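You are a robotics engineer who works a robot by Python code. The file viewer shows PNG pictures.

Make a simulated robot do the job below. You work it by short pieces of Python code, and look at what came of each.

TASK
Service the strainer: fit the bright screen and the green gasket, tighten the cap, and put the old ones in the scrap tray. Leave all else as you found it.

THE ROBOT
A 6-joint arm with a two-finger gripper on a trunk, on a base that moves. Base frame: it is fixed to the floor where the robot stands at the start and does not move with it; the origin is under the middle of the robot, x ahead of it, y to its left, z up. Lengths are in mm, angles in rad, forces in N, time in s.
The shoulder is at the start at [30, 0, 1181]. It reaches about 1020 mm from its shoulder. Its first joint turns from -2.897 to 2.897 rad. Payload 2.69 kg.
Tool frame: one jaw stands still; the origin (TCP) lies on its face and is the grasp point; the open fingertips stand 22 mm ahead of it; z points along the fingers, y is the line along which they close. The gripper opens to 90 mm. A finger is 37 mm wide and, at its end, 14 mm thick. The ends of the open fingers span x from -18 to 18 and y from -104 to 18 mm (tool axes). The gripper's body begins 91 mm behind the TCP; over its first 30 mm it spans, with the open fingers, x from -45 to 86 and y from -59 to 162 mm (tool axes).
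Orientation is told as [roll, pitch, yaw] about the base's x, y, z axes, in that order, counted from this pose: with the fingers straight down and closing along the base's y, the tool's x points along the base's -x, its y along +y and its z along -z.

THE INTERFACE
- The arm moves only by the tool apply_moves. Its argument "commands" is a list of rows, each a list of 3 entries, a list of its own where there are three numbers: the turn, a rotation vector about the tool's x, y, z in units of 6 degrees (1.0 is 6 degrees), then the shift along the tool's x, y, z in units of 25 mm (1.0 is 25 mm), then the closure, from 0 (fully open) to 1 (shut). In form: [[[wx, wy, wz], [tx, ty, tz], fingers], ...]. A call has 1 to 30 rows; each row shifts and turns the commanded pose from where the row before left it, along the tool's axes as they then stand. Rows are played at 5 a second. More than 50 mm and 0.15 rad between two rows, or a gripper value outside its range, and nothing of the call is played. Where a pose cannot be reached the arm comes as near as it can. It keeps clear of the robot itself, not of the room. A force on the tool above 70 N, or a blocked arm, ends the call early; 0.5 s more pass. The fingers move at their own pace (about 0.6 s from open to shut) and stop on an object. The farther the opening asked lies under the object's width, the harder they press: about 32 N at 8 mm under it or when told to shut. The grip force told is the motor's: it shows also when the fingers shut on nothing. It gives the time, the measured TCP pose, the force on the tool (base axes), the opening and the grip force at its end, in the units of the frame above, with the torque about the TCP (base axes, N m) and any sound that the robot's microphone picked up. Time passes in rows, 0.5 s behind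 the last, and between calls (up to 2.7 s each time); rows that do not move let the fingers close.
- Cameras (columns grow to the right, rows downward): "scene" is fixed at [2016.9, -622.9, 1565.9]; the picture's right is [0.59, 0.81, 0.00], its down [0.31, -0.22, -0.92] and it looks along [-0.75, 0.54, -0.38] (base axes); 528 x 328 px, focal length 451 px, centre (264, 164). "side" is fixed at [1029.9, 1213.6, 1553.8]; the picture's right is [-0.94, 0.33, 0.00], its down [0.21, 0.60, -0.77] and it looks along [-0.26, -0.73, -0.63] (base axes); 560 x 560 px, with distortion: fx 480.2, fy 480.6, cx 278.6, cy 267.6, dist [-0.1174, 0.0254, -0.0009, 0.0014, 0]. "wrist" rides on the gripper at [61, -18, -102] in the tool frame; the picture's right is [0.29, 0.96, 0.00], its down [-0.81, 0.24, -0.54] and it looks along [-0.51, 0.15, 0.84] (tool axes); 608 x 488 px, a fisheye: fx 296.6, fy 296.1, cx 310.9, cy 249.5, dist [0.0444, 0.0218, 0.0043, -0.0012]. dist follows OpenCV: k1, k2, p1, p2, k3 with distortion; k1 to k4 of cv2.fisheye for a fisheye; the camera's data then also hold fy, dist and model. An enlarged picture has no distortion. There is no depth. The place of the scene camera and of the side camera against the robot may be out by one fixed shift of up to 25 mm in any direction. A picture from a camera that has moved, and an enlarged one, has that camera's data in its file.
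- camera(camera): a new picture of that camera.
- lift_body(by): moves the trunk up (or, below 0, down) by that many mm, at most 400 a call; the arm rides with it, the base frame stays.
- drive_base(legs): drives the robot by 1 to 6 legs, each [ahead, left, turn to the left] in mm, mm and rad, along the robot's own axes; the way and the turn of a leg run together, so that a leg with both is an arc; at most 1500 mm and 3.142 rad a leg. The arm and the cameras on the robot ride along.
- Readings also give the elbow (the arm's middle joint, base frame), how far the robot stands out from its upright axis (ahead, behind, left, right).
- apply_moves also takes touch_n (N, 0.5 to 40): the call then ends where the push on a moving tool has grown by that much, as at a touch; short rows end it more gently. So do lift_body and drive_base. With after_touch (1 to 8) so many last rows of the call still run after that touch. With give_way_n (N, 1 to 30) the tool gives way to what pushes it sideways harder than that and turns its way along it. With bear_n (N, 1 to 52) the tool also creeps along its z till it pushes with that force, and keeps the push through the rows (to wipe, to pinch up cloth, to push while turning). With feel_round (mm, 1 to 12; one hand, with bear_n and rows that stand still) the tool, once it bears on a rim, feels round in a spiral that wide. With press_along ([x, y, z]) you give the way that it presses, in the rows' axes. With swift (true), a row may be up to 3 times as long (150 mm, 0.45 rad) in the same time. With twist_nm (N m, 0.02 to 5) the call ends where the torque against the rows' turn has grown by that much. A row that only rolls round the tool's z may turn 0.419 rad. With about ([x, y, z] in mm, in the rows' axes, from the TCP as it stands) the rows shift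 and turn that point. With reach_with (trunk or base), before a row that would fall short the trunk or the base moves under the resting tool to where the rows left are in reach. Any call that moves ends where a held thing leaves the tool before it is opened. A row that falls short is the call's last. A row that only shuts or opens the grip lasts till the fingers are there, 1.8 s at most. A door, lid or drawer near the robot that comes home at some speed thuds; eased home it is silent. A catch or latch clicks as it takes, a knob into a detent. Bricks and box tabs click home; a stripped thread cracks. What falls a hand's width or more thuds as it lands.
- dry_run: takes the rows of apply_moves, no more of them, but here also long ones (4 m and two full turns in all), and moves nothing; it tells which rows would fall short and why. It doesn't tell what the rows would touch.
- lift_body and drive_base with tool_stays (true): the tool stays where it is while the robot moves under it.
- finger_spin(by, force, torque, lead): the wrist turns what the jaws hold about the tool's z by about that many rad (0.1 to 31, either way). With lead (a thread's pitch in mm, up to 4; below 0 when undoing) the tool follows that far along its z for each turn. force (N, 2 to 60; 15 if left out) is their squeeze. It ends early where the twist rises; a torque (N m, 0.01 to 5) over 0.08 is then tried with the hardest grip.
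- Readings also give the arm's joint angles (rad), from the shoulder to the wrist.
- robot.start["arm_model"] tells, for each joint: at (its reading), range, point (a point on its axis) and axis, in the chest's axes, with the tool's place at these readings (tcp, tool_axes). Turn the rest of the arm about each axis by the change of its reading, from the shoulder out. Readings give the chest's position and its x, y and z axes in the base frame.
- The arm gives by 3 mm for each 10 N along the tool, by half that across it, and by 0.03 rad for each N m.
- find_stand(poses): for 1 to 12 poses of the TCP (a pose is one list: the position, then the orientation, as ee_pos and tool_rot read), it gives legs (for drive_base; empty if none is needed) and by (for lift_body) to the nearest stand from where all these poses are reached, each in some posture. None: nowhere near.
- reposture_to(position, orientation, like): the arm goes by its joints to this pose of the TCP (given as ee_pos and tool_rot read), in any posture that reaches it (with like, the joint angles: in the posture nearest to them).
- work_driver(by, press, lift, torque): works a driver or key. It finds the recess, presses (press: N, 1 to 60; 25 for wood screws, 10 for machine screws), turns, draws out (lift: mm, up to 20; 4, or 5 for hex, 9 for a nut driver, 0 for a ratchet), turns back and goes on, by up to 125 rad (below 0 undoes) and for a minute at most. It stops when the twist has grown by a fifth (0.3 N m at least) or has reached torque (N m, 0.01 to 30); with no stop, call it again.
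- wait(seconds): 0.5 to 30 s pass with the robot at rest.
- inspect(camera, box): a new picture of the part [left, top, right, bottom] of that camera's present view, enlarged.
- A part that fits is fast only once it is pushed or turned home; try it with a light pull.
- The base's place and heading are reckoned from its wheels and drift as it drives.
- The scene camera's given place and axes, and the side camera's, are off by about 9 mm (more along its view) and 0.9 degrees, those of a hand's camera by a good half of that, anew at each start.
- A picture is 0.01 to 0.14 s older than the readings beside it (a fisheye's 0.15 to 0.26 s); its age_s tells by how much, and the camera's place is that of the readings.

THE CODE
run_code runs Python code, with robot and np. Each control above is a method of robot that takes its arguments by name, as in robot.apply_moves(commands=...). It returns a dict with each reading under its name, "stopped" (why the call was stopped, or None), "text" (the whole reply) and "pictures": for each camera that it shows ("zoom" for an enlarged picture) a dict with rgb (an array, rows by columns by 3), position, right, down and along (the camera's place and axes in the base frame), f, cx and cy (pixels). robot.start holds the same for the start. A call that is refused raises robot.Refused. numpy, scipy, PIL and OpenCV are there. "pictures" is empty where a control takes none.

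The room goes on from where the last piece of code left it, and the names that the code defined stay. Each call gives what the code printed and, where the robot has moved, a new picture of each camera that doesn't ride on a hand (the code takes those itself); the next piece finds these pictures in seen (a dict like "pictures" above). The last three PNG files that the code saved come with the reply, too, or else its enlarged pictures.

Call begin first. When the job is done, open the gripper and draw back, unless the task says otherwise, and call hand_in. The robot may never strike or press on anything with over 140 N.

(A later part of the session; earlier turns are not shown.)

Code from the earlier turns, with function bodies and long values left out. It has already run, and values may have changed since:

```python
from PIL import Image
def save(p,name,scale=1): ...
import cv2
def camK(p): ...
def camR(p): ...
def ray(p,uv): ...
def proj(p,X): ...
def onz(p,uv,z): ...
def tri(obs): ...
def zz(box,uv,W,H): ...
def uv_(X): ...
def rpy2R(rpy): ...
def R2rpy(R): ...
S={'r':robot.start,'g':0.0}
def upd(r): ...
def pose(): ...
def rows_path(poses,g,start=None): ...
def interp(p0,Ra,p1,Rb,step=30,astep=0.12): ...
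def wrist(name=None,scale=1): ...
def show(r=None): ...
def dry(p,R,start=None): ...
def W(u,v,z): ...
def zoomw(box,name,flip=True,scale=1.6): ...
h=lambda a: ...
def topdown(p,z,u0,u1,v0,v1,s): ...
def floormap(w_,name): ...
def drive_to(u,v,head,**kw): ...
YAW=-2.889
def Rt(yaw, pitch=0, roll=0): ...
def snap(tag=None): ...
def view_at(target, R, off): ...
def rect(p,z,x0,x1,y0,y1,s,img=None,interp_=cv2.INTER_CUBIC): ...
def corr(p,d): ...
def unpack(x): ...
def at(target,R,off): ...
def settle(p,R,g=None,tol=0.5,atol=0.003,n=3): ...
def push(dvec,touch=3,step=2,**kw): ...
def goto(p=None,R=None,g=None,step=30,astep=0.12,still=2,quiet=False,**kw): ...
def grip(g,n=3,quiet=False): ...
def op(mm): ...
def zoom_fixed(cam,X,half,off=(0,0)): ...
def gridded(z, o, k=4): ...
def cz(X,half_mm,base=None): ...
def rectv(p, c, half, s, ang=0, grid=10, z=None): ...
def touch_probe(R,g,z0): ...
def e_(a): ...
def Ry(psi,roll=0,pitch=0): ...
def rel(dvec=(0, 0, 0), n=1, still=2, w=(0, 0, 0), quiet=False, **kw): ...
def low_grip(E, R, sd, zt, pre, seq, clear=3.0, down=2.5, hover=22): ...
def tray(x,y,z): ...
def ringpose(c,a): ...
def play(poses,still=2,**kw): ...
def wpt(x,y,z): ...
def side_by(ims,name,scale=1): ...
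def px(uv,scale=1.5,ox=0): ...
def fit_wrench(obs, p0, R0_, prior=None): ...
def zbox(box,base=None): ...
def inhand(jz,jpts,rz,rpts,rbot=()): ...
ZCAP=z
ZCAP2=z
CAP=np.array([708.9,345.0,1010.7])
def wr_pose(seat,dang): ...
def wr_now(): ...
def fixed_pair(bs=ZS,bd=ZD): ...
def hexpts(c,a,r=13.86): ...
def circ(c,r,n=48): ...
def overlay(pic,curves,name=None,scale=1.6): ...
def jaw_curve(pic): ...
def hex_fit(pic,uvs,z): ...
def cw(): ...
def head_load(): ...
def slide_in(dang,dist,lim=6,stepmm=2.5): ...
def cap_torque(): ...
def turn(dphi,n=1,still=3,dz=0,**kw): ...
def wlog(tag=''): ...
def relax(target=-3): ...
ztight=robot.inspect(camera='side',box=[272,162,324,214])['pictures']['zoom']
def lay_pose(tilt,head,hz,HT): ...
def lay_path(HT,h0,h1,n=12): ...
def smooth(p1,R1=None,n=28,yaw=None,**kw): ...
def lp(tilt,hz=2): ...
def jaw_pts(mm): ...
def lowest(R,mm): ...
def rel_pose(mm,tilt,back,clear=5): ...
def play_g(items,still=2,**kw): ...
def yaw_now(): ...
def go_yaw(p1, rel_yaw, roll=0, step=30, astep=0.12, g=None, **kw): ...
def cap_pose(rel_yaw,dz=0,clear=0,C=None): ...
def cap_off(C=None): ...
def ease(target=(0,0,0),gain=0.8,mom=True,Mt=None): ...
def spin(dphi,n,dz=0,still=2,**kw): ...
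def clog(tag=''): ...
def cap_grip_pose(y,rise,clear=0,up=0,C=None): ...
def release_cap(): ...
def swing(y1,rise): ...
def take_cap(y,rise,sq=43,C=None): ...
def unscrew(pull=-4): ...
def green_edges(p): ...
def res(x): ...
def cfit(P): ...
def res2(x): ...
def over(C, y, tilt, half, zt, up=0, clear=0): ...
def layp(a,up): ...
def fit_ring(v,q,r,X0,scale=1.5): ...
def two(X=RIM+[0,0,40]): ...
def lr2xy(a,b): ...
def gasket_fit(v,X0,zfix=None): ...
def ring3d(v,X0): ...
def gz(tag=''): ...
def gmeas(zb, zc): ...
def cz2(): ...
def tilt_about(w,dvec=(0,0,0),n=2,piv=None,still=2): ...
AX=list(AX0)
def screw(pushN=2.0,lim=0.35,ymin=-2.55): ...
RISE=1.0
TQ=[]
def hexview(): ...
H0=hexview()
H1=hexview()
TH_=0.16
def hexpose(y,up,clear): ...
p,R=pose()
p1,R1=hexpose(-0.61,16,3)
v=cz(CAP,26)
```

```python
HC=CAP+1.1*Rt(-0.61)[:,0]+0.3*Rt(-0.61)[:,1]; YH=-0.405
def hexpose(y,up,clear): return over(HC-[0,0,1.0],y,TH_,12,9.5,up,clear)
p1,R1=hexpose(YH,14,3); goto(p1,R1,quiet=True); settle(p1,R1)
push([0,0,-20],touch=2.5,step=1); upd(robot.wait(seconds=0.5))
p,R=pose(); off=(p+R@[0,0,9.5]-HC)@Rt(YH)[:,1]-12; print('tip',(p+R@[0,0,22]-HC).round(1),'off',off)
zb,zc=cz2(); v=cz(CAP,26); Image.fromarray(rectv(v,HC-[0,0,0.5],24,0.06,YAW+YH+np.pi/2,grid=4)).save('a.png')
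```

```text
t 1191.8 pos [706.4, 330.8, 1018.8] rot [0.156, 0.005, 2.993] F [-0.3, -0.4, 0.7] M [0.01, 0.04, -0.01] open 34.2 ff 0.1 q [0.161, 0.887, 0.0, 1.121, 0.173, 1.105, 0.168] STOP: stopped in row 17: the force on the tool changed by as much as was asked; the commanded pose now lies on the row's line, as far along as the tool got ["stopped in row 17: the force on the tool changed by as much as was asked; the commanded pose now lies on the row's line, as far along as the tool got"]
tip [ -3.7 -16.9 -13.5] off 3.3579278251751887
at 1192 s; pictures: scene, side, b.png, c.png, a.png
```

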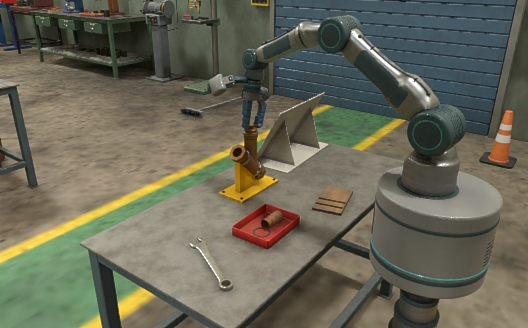

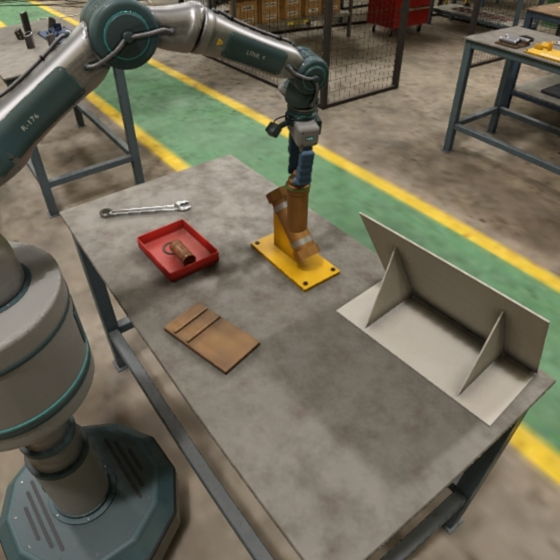

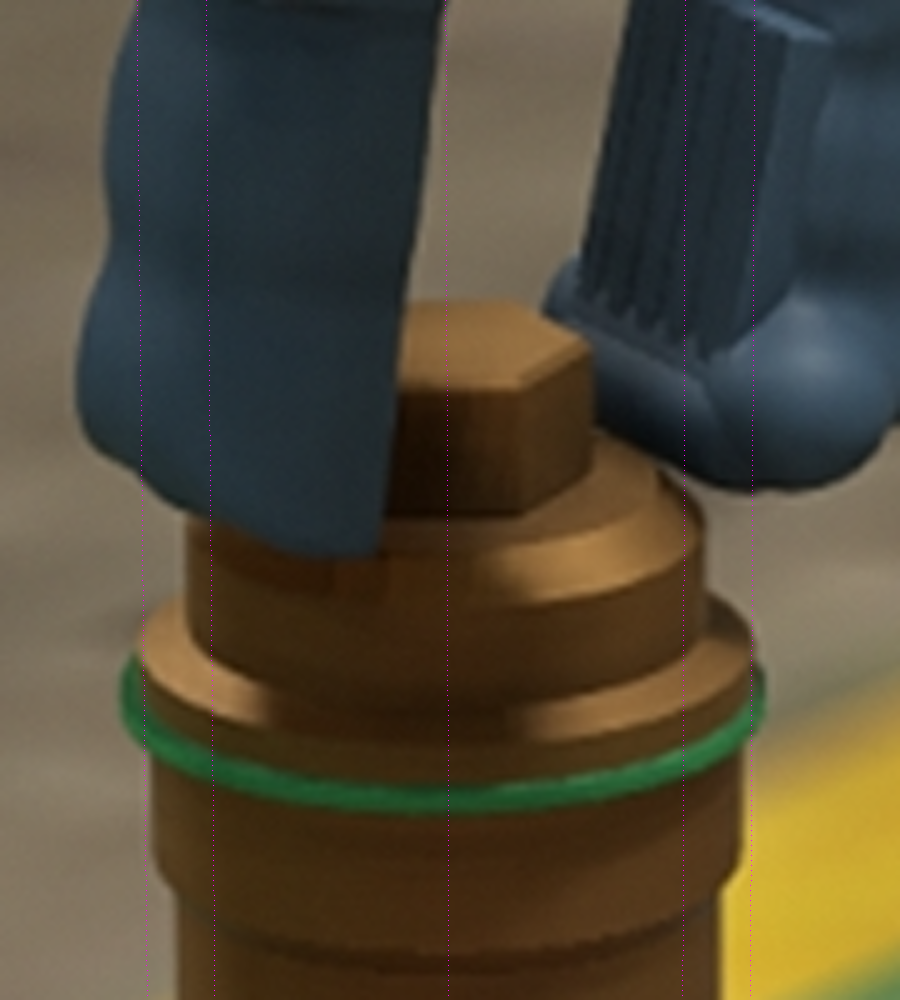

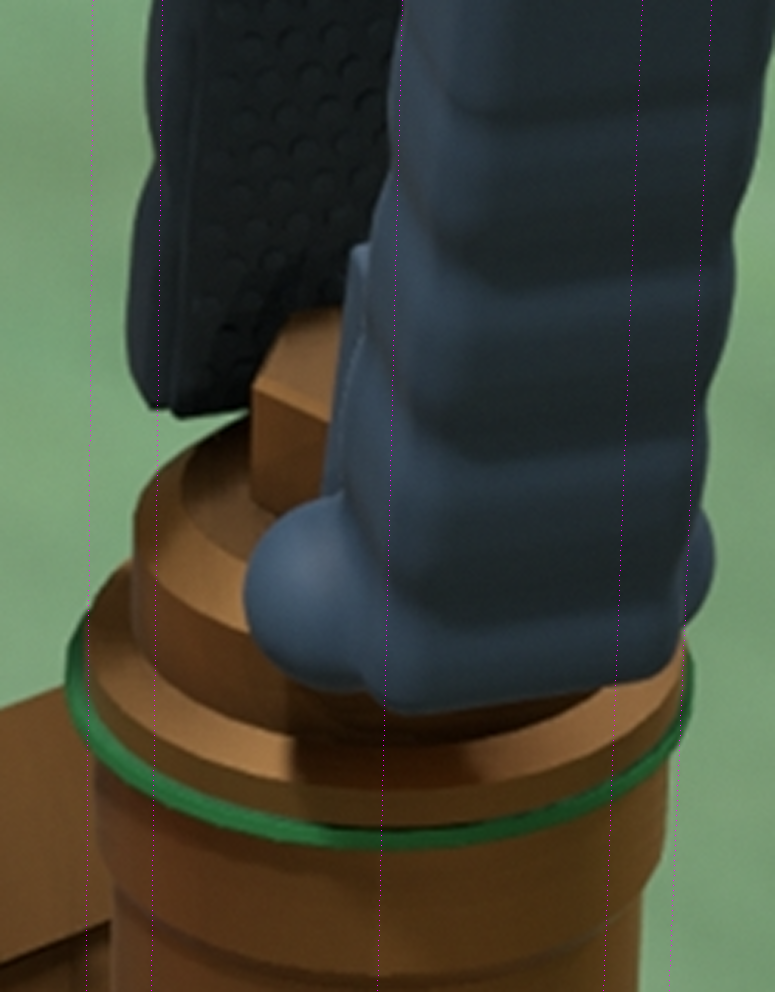

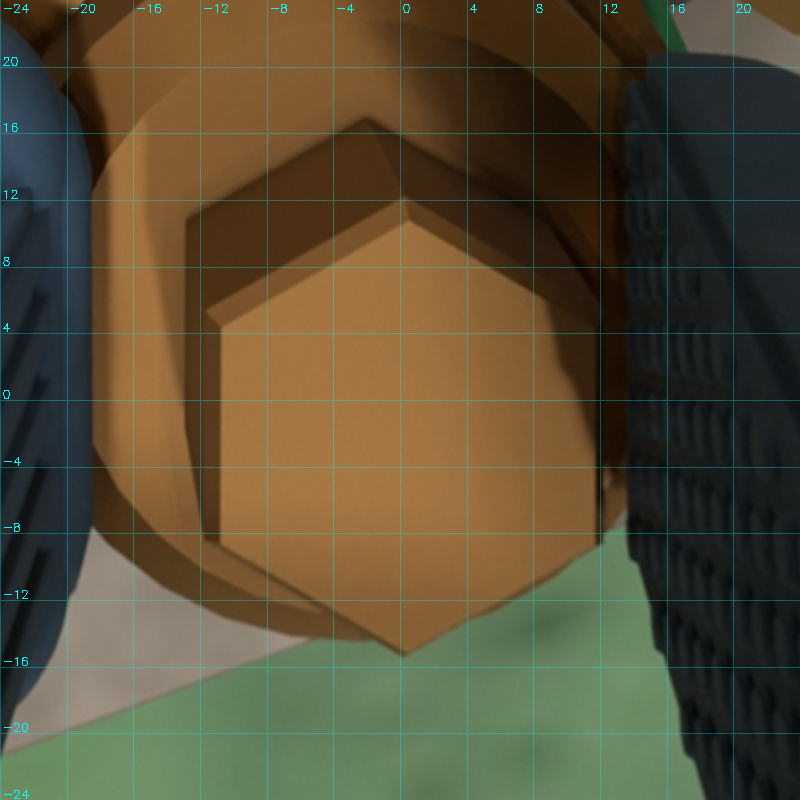

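```python
HC2=HC-1.7*Rt(YH)[:,0]+0.2*Rt(YH)[:,1]
rel(-3.6*Rt(YH)[:,1]-1.0*Rt(YH)[:,0]+[0,0,0.2],3)
for mm in (29,25.5,22,10): grip(op(mm))
p,R=pose(); AX=list(R.T@(HC2-[0,0,4]-p)); AX[1]=-11.3; AX[0]=-0.7; ZAX=R.T@[0,0,1.]; print(np.round(AX,1),ZAX)
for i in range(2): ease((0,0,2))
clog()
def hexr():
    v=cz(CAP,26); return rectv(v,HC2-[0,0,0.5],20,0.1,YAW+YH+np.pi/2,grid=4)
HX=[hexr()]
for i in range(7):
    spin(-0.05,2,dz=-0.02,still=3); m=clog(); HX.append(hexr())
    if S['r']['stopped'] or m>0.9 or S['r']['opening']>25.3: break
while len(HX)%3: HX.append(HX[0]*0)
Image.fromarray(np.vstack([np.hstack(HX[i:i+3]) for i in range(0,len(HX),3)])).save('a.png')
```

```text
t 1193.4 pos [707.4, 334.3, 1019.9] rot [0.156, 0.005, 2.991] F [-2.0, -2.6, -0.2] M [-0.02, -0.01, -0.06] open 34.2 ff 0.0 q [0.166, 0.885, 0.0, 1.122, 0.173, 1.105, 0.164]  ['mean force: [-1.22, -2.08, -0.04]']
t 1194.4 pos [707.5, 334.4, 1019.9] rot [0.156, 0.003, 2.991] F [-0.4, -4.2, 1.5] M [0.0, -0.02, -0.04] open 28.7 ff 0.1 q [0.166, 0.883, 0.0, 1.124, 0.173, 1.101, 0.164]  ['mean force: [-0.71, -3.29, 0.82]']
t 1195.2 pos [707.5, 334.4, 1019.9] rot [0.158, 0.005, 2.991] F [0.0, -4.4, 1.5] M [-0.03, -0.03, -0.04] open 26.2 ff 0.1 q [0.166, 0.885, 0.0, 1.122, 0.175, 1.103, 0.162]  ['mean force: [-0.04, -3.77, 1.2]']
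t 1196.0 pos [707.5, 334.5, 1019.9] rot [0.155, -0.003, 2.989] F [0.6, -3.4, 1.8] M [-0.01, -0.09, -0.04] open 23.8 ff 8.5 q [0.164, 0.881, 0.0, 1.129, 0.171, 1.096, 0.166]  ['mean force: [-0.13, -3.92, 1.19]']
t 1197.0 pos [707.5, 334.7, 1019.9] rot [0.16, 0.0, 2.987] F [-1.4, -2.7, 1.2] M [-0.06, 0.12, -0.05] open 23.4 ff 30.4 q [0.166, 0.88, 0.0, 1.133, 0.175, 1.093, 0.162]  ['mean force: [-1.08, -2.52, 1.04]']
[ -0.7 -11.3  11.5] [-0.     0.159 -0.987]
 yaw -0.41 ax [-0.7 -1.  -3.9] lean [-0.    -0.002] F [-1.4 -2.5  1. ] M [-0.03  0.05 -0.04] open 23.4 30.7 q6 0.164  
 yaw -0.44 ax [-0.5 -0.9 -3.9] lean [ 0.002 -0.006] F [-2.9 -2.6  1.2] M [0.06 0.1  0.42] open 23.4 30.3 q6 0.197  
 yaw -0.48 ax [-0.6 -1.1 -4.6] lean [ 0.004 -0.008] F [-2.3 -1.9  3.2] M [ 0.31 -0.01  0.65] open 24.0 31.2 q6 0.244  
 yaw -0.53 ax [-0.6 -0.2 -5.4] lean [ 0.004 -0.006] F [-2.6 -2.5  2. ] M [0.14 0.05 0.55] open 24.3 31.9 q6 0.295  
 yaw -0.59 ax [-0.5 -0.4 -5.2] lean [ 0.002 -0.007] F [-0.2 -0.2  2.7] M [0.23 0.   0.57] open 24.6 32.2 q6 0.349  
 yaw -0.63 ax [-0.3 -1.2 -4.2] lean [ 0.   -0.01] F [-1.2 -1.3  2.8] M [0.24 0.   0.56] open 25.2 31.8 q6 0.398  
 yaw -0.69 ax [ 0.1 -1.5 -4.2] lean [ 0.002 -0.008] F [-0.9 -1.3  3. ] M [0.14 0.04 0.44] open 25.6 31.8 q6 0.459
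at 1205 s; pictures: scene, side, a.png
```

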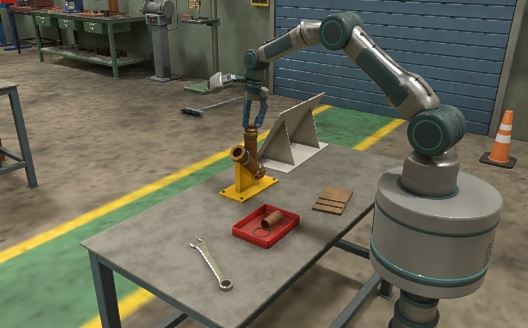

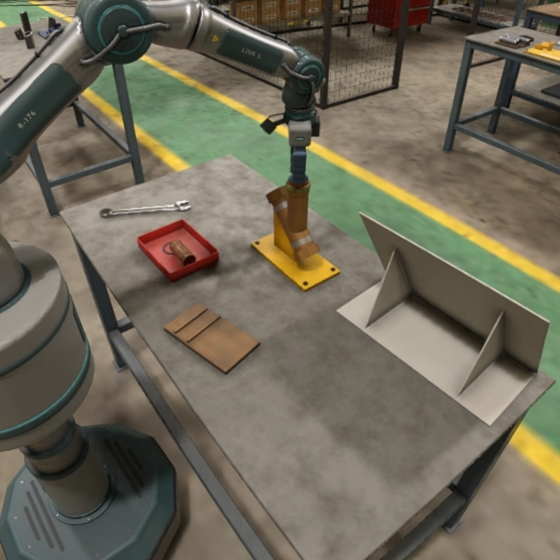

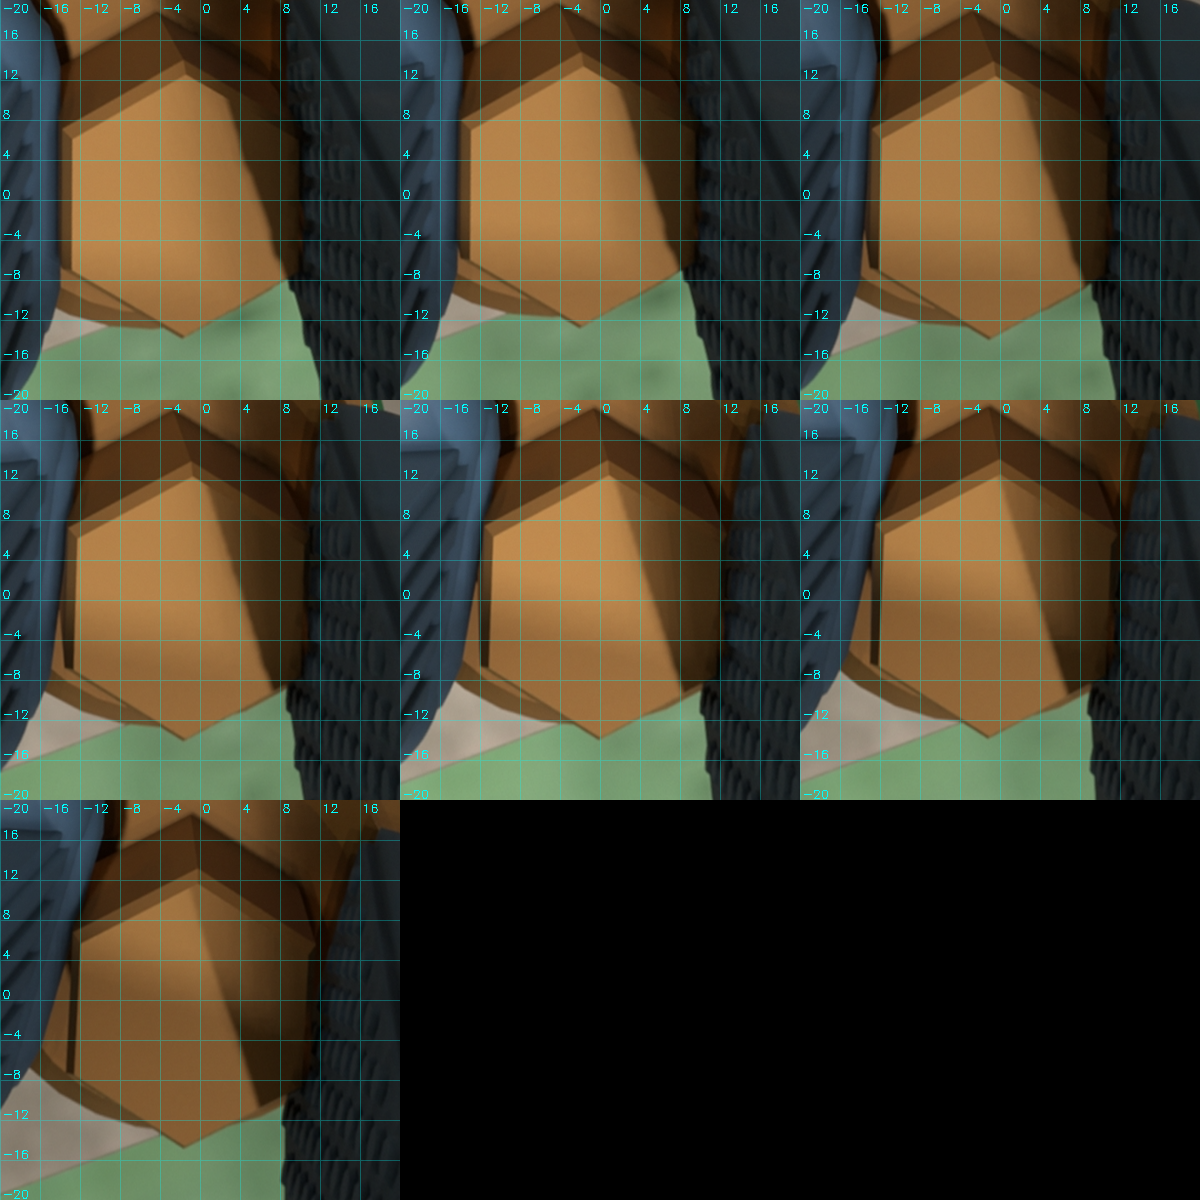

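```python
spin(0.1,2); grip(op(28),2,quiet=True); grip(op(36),2,quiet=True); rel(3*Rt(yaw_now())[:,1]+[0,0,2],2,quiet=True); rel([0,0,60],4)
import os,glob
fs=sorted(glob.glob('*.png'),key=os.path.getmtime); print(os.getcwd(),len(fs),fs[:10],fs[-10:])
def desc(p): return (np.round(p['position']).tolist(),p['rgb'].shape[:2],round(float(p['f']),1),round(float(p['cx']),1),round(float(p['cy']),1))
for k,v_ in list(globals().items()):
    if isinstance(v_,dict) and 'rgb' in v_: print(k,desc(v_))
    elif isinstance(v_,(list,tuple)) and len(v_) and isinstance(v_[0],dict) and 'rgb' in v_[0]: print(k,len(v_),desc(v_[0]))
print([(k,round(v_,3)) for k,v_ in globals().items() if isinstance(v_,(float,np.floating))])
```

```text
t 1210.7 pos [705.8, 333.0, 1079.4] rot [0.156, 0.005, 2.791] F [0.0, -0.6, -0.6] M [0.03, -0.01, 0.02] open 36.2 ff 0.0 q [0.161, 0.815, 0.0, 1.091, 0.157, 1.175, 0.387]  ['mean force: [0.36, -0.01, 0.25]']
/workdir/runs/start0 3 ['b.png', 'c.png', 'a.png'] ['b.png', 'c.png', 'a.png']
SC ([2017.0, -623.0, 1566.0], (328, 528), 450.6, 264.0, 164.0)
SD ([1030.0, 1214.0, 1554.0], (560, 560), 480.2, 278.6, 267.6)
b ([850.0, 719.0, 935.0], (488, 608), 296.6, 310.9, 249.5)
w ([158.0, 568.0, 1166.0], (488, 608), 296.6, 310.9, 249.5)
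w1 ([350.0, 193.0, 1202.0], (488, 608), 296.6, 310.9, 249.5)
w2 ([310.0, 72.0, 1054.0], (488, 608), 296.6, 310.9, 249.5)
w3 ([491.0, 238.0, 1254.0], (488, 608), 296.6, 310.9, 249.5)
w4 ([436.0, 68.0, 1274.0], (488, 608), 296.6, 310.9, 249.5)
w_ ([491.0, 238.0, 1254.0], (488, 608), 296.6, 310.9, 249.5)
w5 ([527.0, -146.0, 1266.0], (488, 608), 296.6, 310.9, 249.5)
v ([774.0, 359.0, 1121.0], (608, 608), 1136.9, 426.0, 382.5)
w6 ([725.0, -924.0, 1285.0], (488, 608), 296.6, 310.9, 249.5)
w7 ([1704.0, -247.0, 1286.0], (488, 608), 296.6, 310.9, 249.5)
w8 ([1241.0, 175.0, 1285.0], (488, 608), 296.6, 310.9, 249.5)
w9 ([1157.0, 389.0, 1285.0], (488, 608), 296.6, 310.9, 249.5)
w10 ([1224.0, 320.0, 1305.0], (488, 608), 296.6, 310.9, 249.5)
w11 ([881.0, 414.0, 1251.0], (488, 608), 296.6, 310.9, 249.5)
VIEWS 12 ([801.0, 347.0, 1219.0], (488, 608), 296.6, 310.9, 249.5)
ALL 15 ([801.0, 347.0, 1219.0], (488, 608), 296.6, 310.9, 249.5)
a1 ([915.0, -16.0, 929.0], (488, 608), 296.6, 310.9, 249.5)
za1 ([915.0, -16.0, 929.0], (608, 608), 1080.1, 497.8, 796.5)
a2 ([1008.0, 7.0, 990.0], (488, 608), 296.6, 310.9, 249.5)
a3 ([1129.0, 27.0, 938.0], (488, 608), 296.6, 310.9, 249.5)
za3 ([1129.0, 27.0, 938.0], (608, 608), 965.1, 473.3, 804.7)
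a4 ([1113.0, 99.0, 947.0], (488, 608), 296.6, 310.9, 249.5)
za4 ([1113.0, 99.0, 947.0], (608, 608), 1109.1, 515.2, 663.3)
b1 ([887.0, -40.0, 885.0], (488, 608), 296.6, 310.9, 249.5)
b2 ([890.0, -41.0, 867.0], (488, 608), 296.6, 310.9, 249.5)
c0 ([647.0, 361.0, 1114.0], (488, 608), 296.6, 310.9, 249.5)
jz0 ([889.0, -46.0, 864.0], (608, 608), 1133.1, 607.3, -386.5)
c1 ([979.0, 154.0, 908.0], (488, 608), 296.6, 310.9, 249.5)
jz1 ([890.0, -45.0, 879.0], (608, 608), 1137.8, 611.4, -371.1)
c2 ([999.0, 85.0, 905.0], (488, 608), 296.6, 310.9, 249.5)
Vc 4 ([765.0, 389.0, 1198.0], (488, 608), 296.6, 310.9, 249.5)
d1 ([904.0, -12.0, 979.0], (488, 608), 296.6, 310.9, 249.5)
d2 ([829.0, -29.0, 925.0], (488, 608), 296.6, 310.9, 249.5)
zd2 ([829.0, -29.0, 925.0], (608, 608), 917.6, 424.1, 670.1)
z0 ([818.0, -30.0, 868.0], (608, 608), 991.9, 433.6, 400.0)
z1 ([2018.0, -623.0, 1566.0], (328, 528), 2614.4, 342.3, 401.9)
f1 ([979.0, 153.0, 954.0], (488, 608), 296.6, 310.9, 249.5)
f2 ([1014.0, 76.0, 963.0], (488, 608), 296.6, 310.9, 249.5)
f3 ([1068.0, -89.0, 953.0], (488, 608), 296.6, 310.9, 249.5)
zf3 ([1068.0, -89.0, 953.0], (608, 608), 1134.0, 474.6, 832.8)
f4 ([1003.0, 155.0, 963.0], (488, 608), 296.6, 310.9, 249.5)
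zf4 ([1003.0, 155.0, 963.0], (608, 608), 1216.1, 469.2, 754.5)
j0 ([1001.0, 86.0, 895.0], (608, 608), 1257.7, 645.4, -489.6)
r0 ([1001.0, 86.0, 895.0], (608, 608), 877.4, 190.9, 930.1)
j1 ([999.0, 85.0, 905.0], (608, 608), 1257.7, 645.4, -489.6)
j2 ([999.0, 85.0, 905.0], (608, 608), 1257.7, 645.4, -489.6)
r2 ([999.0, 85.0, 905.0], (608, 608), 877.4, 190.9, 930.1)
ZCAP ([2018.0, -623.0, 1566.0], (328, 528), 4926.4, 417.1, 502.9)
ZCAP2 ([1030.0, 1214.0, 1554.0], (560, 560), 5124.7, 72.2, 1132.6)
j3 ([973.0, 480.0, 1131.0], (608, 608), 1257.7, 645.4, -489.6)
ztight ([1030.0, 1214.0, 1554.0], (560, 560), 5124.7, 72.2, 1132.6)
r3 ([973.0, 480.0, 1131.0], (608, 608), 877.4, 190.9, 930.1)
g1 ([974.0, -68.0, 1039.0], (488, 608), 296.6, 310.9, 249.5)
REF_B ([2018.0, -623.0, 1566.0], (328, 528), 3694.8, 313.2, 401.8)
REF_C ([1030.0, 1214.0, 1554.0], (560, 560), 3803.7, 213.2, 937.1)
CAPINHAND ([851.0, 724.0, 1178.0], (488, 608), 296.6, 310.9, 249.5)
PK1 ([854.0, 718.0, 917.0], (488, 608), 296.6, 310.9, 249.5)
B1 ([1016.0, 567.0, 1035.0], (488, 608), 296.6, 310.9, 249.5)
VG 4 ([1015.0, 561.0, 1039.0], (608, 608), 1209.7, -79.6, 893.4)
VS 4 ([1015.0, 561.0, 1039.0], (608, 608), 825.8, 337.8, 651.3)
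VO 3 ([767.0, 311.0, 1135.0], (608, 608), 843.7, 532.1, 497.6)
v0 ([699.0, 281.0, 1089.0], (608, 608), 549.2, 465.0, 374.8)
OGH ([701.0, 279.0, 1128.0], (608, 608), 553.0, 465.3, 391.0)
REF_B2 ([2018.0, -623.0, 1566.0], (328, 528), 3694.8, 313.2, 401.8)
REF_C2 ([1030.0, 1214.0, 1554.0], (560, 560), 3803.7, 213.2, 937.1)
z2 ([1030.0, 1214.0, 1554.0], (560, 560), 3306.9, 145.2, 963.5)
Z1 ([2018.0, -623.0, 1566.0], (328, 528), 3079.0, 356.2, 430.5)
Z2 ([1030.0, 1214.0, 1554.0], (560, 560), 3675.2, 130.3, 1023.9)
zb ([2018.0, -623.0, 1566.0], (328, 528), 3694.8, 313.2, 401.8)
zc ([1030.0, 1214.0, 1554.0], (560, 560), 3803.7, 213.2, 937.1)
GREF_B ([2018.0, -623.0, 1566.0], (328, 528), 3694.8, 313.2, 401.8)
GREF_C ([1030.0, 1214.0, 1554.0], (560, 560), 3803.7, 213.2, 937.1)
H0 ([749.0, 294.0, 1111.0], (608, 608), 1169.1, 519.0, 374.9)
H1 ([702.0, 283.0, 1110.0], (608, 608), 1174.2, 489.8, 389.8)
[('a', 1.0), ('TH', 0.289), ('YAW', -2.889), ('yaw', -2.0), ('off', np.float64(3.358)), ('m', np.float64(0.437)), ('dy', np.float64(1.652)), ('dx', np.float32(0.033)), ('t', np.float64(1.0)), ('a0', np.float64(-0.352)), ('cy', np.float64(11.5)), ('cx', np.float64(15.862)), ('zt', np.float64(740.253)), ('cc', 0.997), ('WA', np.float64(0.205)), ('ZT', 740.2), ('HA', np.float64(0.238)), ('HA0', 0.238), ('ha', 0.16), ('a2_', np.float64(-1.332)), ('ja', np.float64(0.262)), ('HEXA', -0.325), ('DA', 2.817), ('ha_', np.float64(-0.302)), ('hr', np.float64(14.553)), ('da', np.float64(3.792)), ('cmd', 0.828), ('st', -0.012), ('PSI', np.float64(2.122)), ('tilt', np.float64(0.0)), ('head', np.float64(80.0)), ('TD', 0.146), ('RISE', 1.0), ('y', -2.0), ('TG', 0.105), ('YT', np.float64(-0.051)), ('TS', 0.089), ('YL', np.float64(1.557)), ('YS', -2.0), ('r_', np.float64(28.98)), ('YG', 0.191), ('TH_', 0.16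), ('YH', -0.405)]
at 1211 s; pictures: scene, side
```

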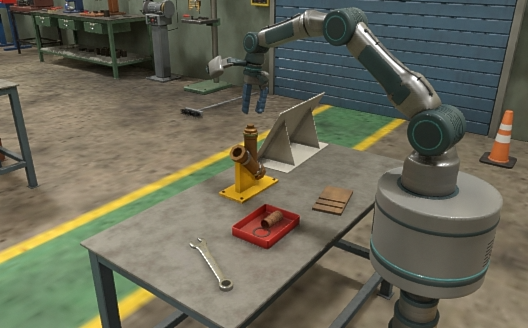

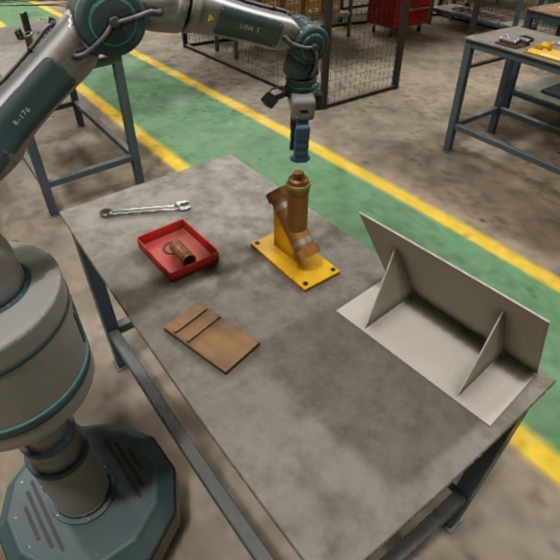

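```python
n1=robot.inspect(camera='scene',box=[226,118,274,148])['pictures']['zoom']; print(desc(n1),desc(ZCAP))
n2=robot.inspect(camera='side',box=[272,162,324,214])['pictures']['zoom']; print(desc(n2),desc(ZCAP2))
Image.fromarray(np.hstack([ZCAP['rgb'][:,130:400],n1['rgb'][:,130:400]])).resize((1350,820),Image.LANCZOS).save('a.png')
side_by([ZCAP2,n2],'b.png',1.2); side_by([ztight,n2],'c.png',1.2)
```

```text
([2018.0, -623.0, 1566.0], (328, 528), 4926.4, 417.1, 502.9) ([2018.0, -623.0, 1566.0], (328, 528), 4926.4, 417.1, 502.9)
([1030.0, 1214.0, 1554.0], (560, 560), 5124.7, 72.2, 1132.6) ([1030.0, 1214.0, 1554.0], (560, 560), 5124.7, 72.2, 1132.6)
at 1211 s; pictures: a.png, b.png, c.png
```

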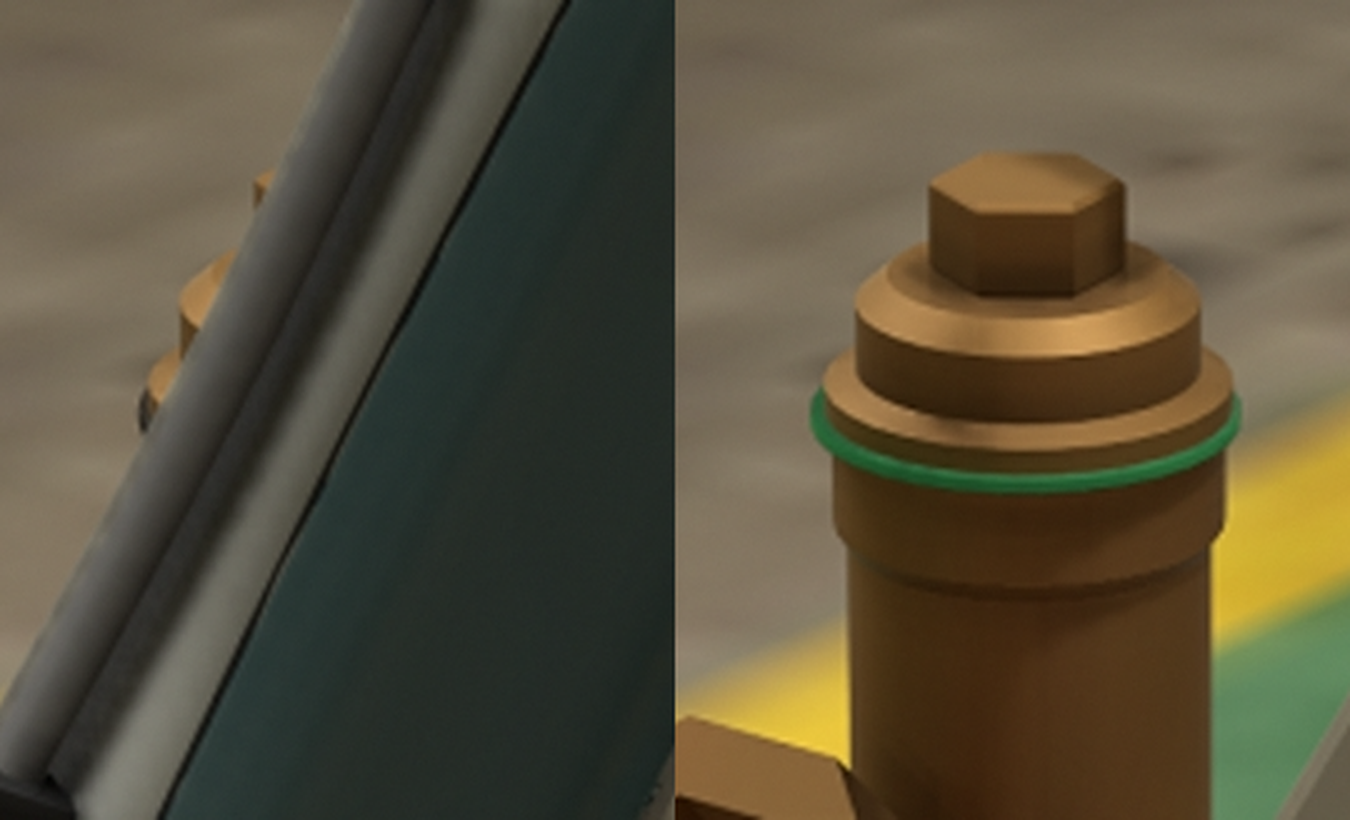

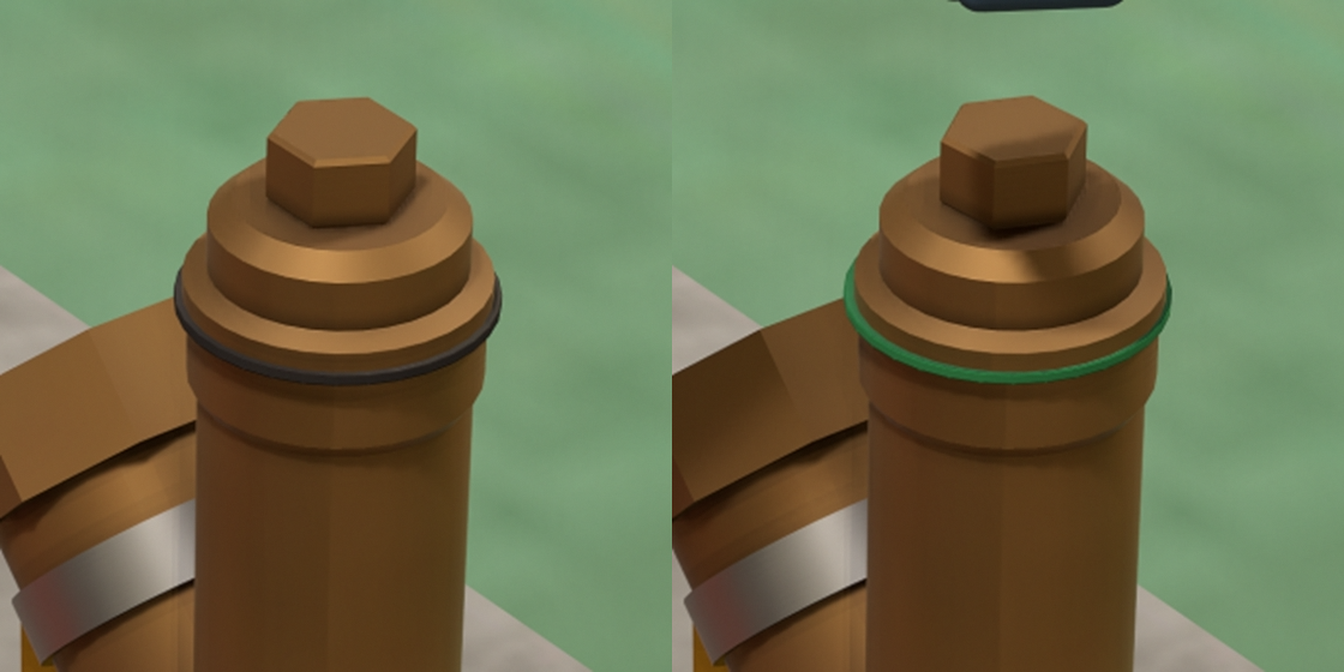

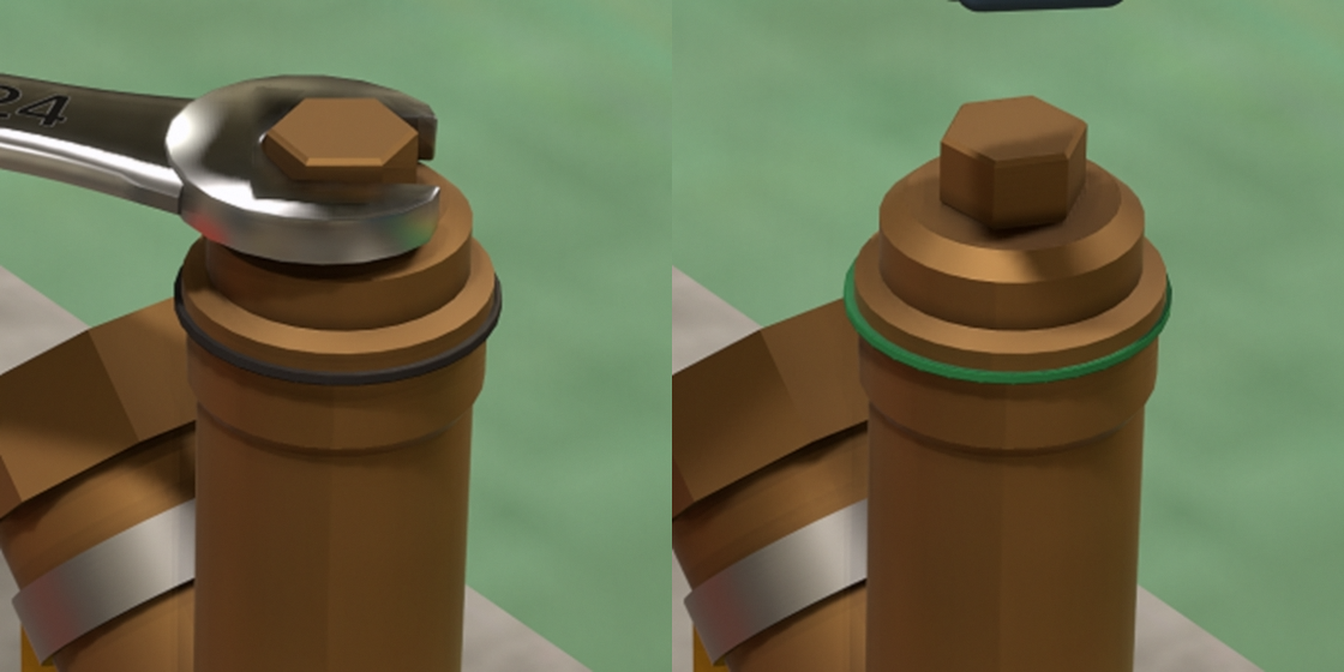

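```python
from scipy.ndimage import gaussian_filter1d
def edge_track(im,x0,x1,y0,sign):
    g=gaussian_filter1d(gaussian_filter1d(im['rgb'][...,0].astype(float)**1.0,1.2,axis=0,order=1),1.0,axis=1)*sign
    xc=(x0+x1)//2; out={}
    for rng in (range(xc,x1),range(xc-1,x0-1,-1)):
        y=y0
        for x in rng:
            j=int(round(y)); k=j-3+np.argmax(g[j-3:j+4,x]); a,b,c=g[k-1:k+2,x]; y=k+0.5*(a-c)/(a-2*b+c); out[x]=y
    return np.array([out[x] for x in range(x0,x1)])
for nm,y0,sg,x0,x1 in [('dome top edge',235,-1,215,300),('dome foot',273,1,200,365),('flange edge',294,-1,200,365),('collar foot',374,-1,200,365)]:
    e0,e1,e2=[edge_track(im,x0,x1,y0,sg) for im in (ZCAP2,n2,ztight)]
    print(nm,'now-found px %.3f +- %.3f'%(np.mean(e1-e0),np.std(e1-e0)),' wrench pic %.3f +- %.3f'%(np.mean(e2-e0),np.std(e2-e0)), e0[[0,len(e0)//2,-1]].round(1))
# hexagon angle, side camera
def hexang(im,pts):
    P=onz(im,np.array(pts,float)/1.2,1010); c=P.mean(0); return (np.angle(np.exp(6j*np.arctan2(P[:,1]-c[1],P[:,0]-c[0])).mean())/6)
print(hexang(ZCAP2,[(267,138),(297,101),(370,97),(417,128),(388,163),(314,167)]),hexang(n2,[(941-672,143),(961-672,105),(1032-672,95),(1087-672,122),(1068-672,158),(993-672,167)]))
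```

```text
dome top edge now-found px -0.282 +- 0.163  wrench pic 8.628 +- 3.899 [223.  233.8 235.2]
dome foot now-found px -0.270 +- 0.201  wrench pic -0.077 +- 0.186 [256.4 275.8 258. ]
flange edge now-found px -0.282 +- 0.211  wrench pic -0.062 +- 0.195 [278.8 294.4 280.6]
collar foot now-found px 0.015 +- 0.102  wrench pic 0.018 +- 0.091 [357.7 374.1 358. ]
-0.2268795037431703 -0.08644613529861479
at 1211 s; pictures: none, as the robot has not moved
```

```python
def side_hex():
    n=robot.inspect(camera='side',box=[272,162,324,214])['pictures']['zoom']; return n
def hex_grip(y):
    global AX,ZAX
    p1,R1=over(HC2-[0,0,1.0],y,TH_,12,9.5,14,3); goto(p1,R1,g=op(34),step=15,quiet=True); settle(p1,R1)
    push([0,0,-20],touch=2.5,step=1); upd(robot.wait(seconds=0.5))
    p,R=pose(); sd=Rt(y)[:,1]; off=(p+R@[0,0,9.5]-HC2)@sd-12; print('tip',(p+R@[0,0,22]-HC2).round(1),'off',round(off,1))
    if (p+R@[0,0,22]-HC2)[2]>-11: print('not down'); return False
    rel(-np.clip(off,1.5,4)*sd,2,quiet=True)
    for mm in (29,25.5,22,10): grip(op(mm),quiet=True)
    p,R=pose(); AX=[-0.7,-11.3,11.5]; ZAX=R.T@[0,0,1.]
    for i in range(2): ease((0,0,2))
    clog('gripped'); return True
YH=-0.45
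if hex_grip(YH):
    sd=Rt(YH)[:,1]
    for i in range(3):
        rel(-1.0*sd+[0,0,-1.2],2,quiet=True); clog('load')
n3=side_hex(); side_by([n2,n3],'b.png',1.2)
e0,e1=[edge_track(im,200,365,374,-1) for im in (n2,n3)]; print('collar moved px',np.mean(e1-e0))
print(cv2.phaseCorrelate(*[cv2.cvtColor(im['rgb'][390:560,0:450],cv2.COLOR_RGB2GRAY).astype(np.float32) for im in (n2,n3)]))
```

```text
t 1217.8 pos [706.5, 333.6, 1019.4] rot [0.163, 0.003, 2.953] F [-0.1, -1.0, 1.8] M [-0.01, 0.03, 0.0] open 33.6 ff 0.1 q [0.164, 0.883, 0.0, 1.127, 0.176, 1.091, 0.199] STOP: stopped in row 17: the force on the tool changed by as much as was asked; the commanded pose now lies on the row's line, as far along as the tool got ["stopped in row 17: the force on the tool changed by as much as was asked; the commanded pose now lies on the row's line, as far along as the tool got"]
tip [ -1.9 -14.  -13. ] off 0.1
gripped yaw -0.45 ax [-1.7 -1.  -5.4] lean [-0.002 -0.001] F [-0.2  3.2  3.1] M [-0.07  0.06 -0.04] open 24.3 30.1 q6 0.199  
load yaw -0.45 ax [-1.7 -1.  -5.5] lean [-0.002 -0.001] F [4.3 0.6 5.3] M [-0.05  0.07 -0.01] open 24.3 29.0 q6 0.199  
load yaw -0.45 ax [-1.7 -0.9 -5.5] lean [-0.002 -0.001] F [0.6 0.2 7.9] M [-0.08 -0.15  0.01] open 23.6 29.9 q6 0.199  
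load yaw -0.45 ax [-1.7 -0.9 -5.5] lean [-0.    -0.001] F [ 1.3 -2.1 11.2] M [ 0.    0.09 -0.12] open 23.6 29.6 q6 0.199  
collar moved px 0.07348747390548308
((0.007462044573316007, -0.013116517005556716), 0.9759688027935264)
at 1228 s; pictures: scene, side, b.png
```

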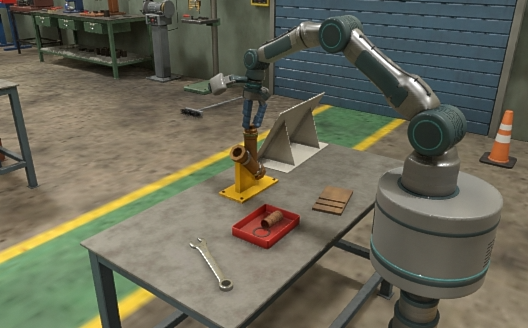

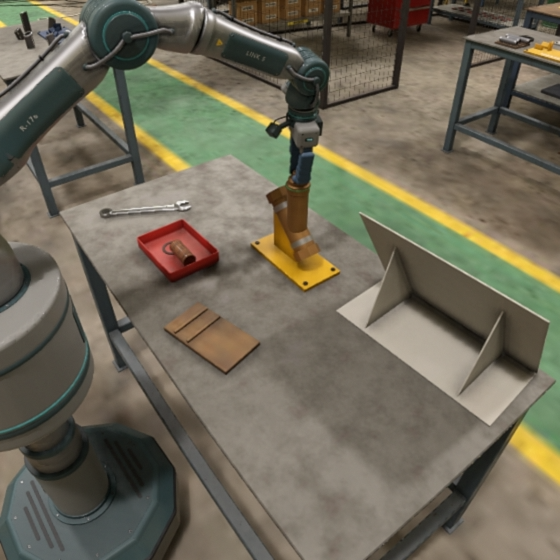

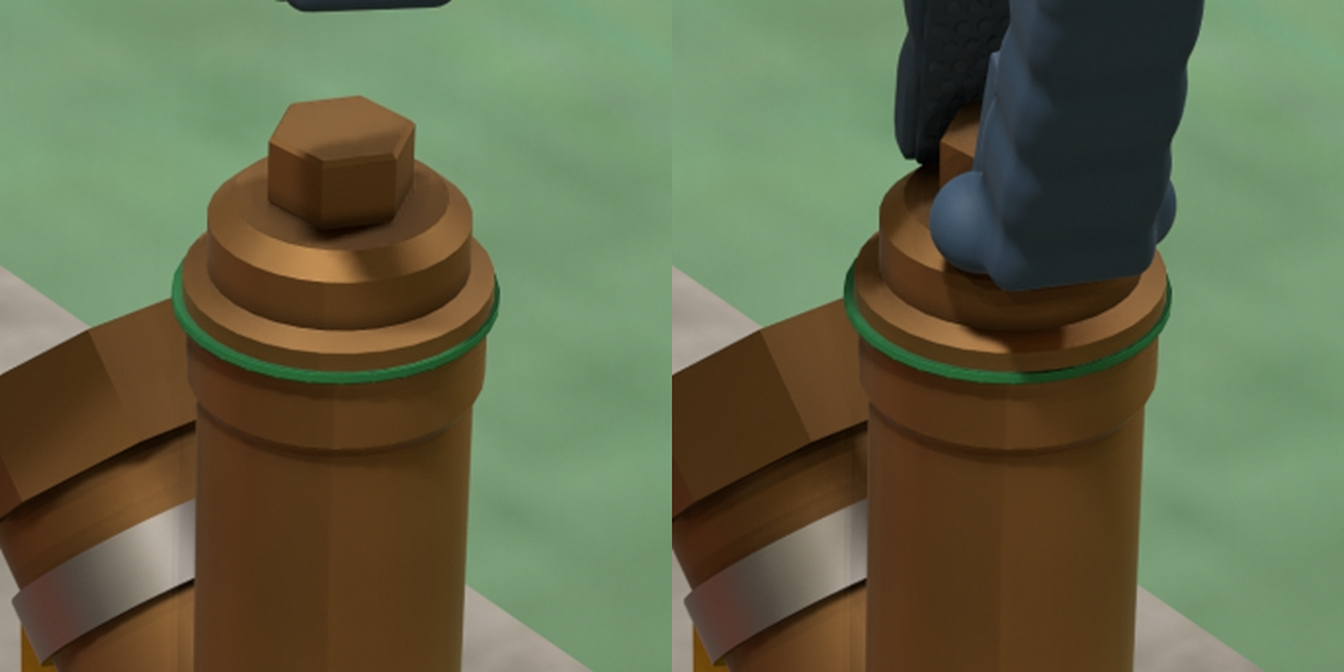

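```python
def body_shift():
    n3=side_hex(); return np.round(cv2.phaseCorrelate(*[cv2.cvtColor(im['rgb'][390:560,0:450],cv2.COLOR_RGB2GRAY).astype(np.float32) for im in (n2,n3)])[0],2)
for i in range(7):
    rel(-1.0*sd+[0,0,-0.4],2,quiet=True); clog('load'); s_=body_shift(); F=np.array(S['r']['mean force']); print('   side push',round(F@sd,1),'shift px',s_)
    if F@sd>17 or np.abs(s_).max()>0.5: break
```

```text
load yaw -0.45 ax [-1.7 -0.9 -5.5] lean [-0.    -0.001] F [ 1.4 -5.3 11.3] M [ 0.07  0.18 -0.06] open 23.6 29.5 q6 0.197  
   side push 4.9 shift px [-0.02 -0.02]
load yaw -0.45 ax [-1.7 -0.9 -5.5] lean [-0.    -0.001] F [ 1.2 -8.1 10.5] M [ 0.12  0.19 -0.11] open 23.6 29.6 q6 0.197  
   side push 7.7 shift px [-0.02  0.  ]
load yaw -0.45 ax [-1.7 -0.9 -5.5] lean [ 0.002 -0.001] F [-0.5 -9.9 12.9] M [ 0.06 -0.16 -0.09] open 23.6 30.0 q6 0.195  
   side push 9.8 shift px [-0.   -0.02]
load yaw -0.45 ax [-1.7 -0.9 -5.5] lean [ 0.002 -0.001] F [-0.8 -9.7 12.7] M [-0.03 -0.31 -0.04] open 23.6 29.6 q6 0.195  
   side push 9.7 shift px [-0.01 -0.02]
load yaw -0.45 ax [-1.7 -0.9 -5.5] lean [ 0.002 -0.001] F [ -1.1 -12.4  12.7] M [ 0.07 -0.18 -0.09] open 23.6 29.8 q6 0.194  
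   side push 12.4 shift px [0.01 0.01]
load yaw -0.45 ax [-1.8 -0.6 -5.6] lean [ 0.003 -0.002] F [ -2.6 -14.2  12.4] M [ 0.19  0.16 -0.17] open 23.6 29.7 q6 0.192  
   side push 14.4 shift px [ 0.01 -0.01]
load yaw -0.45 ax [-1.7 -0.6 -5.6] lean [ 0.003 -0.001] F [ -4.9 -16.6  14. ] M [ 0.13 -0.28 -0.14] open 23.6 29.7 q6 0.192  
   side push 17.2 shift px [-0.01 -0.01]
at 1234 s; pictures: scene, side, 1391_zoom.png, 1393_zoom.png, 1395_zoom.png
```

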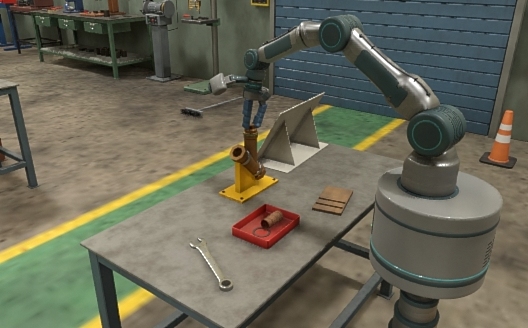

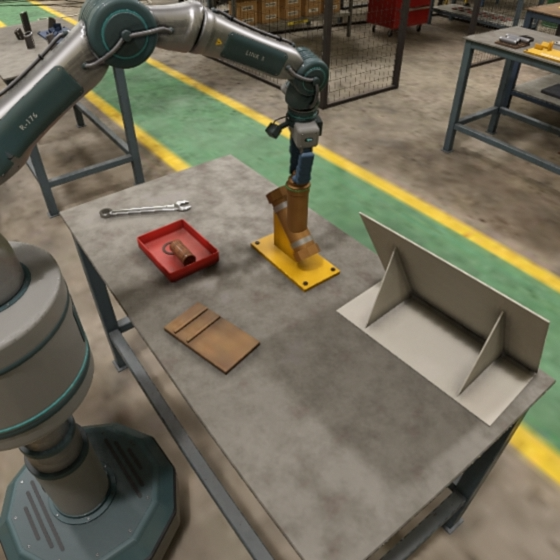

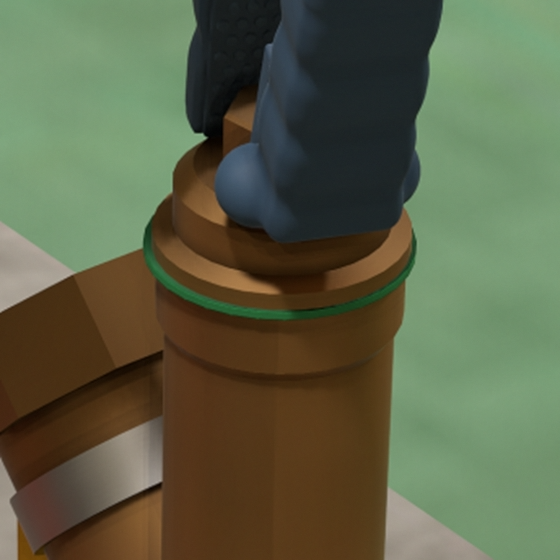

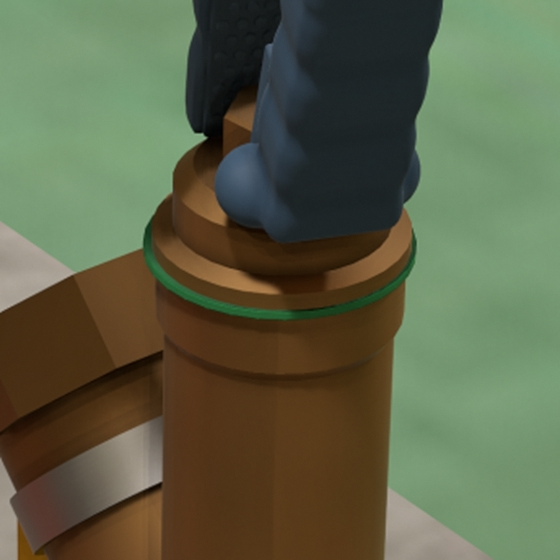

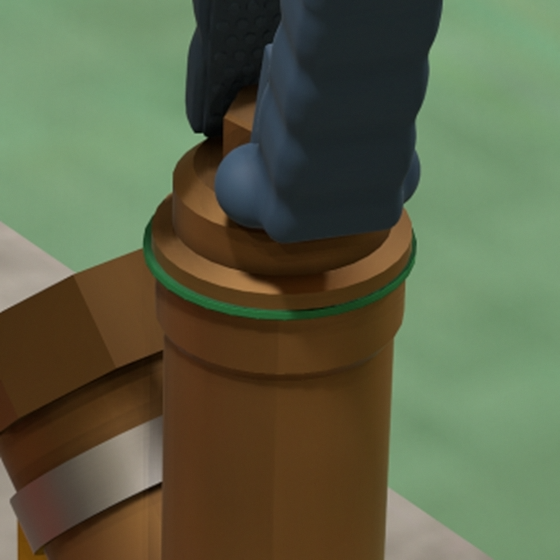

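```python
def spin2(dphi,n,dy,still=2,**kw):
    w=ZAX*dphi/n/np.radians(6)
    return upd(robot.apply_moves(commands=[[list(w),[0,0,0],S['g']]]*n+[[[0,0,0],[0,0,0],S['g']]]*still,about=[AX[0],AX[1]+dy,AX[2]],**kw))
HX=[hexr()]
for i in range(2):
    spin2(-0.125,2,6,twist_nm=1.3); clog(); HX.append(hexr())
    if S['r']['stopped'] or S['r']['opening']>25.2: break
side_by(HX,'a.png')
```

```text
yaw -0.54 ax [-1.1 -0.8 -5.6] lean [ 0.003 -0.003] F [ -3.4 -16.5  16.4] M [ 0.26 -0.2   0.86] open 23.7 31.0 q6 0.284  
 yaw -0.66 ax [-1.7 -0.7 -4.8] lean [ 0.004 -0.007] F [ -4.8 -18.1  13.5] M [ 0.28 -0.26  0.98] open 24.3 32.4 q6 0.408
at 1236 s; pictures: scene, side, a.png
```

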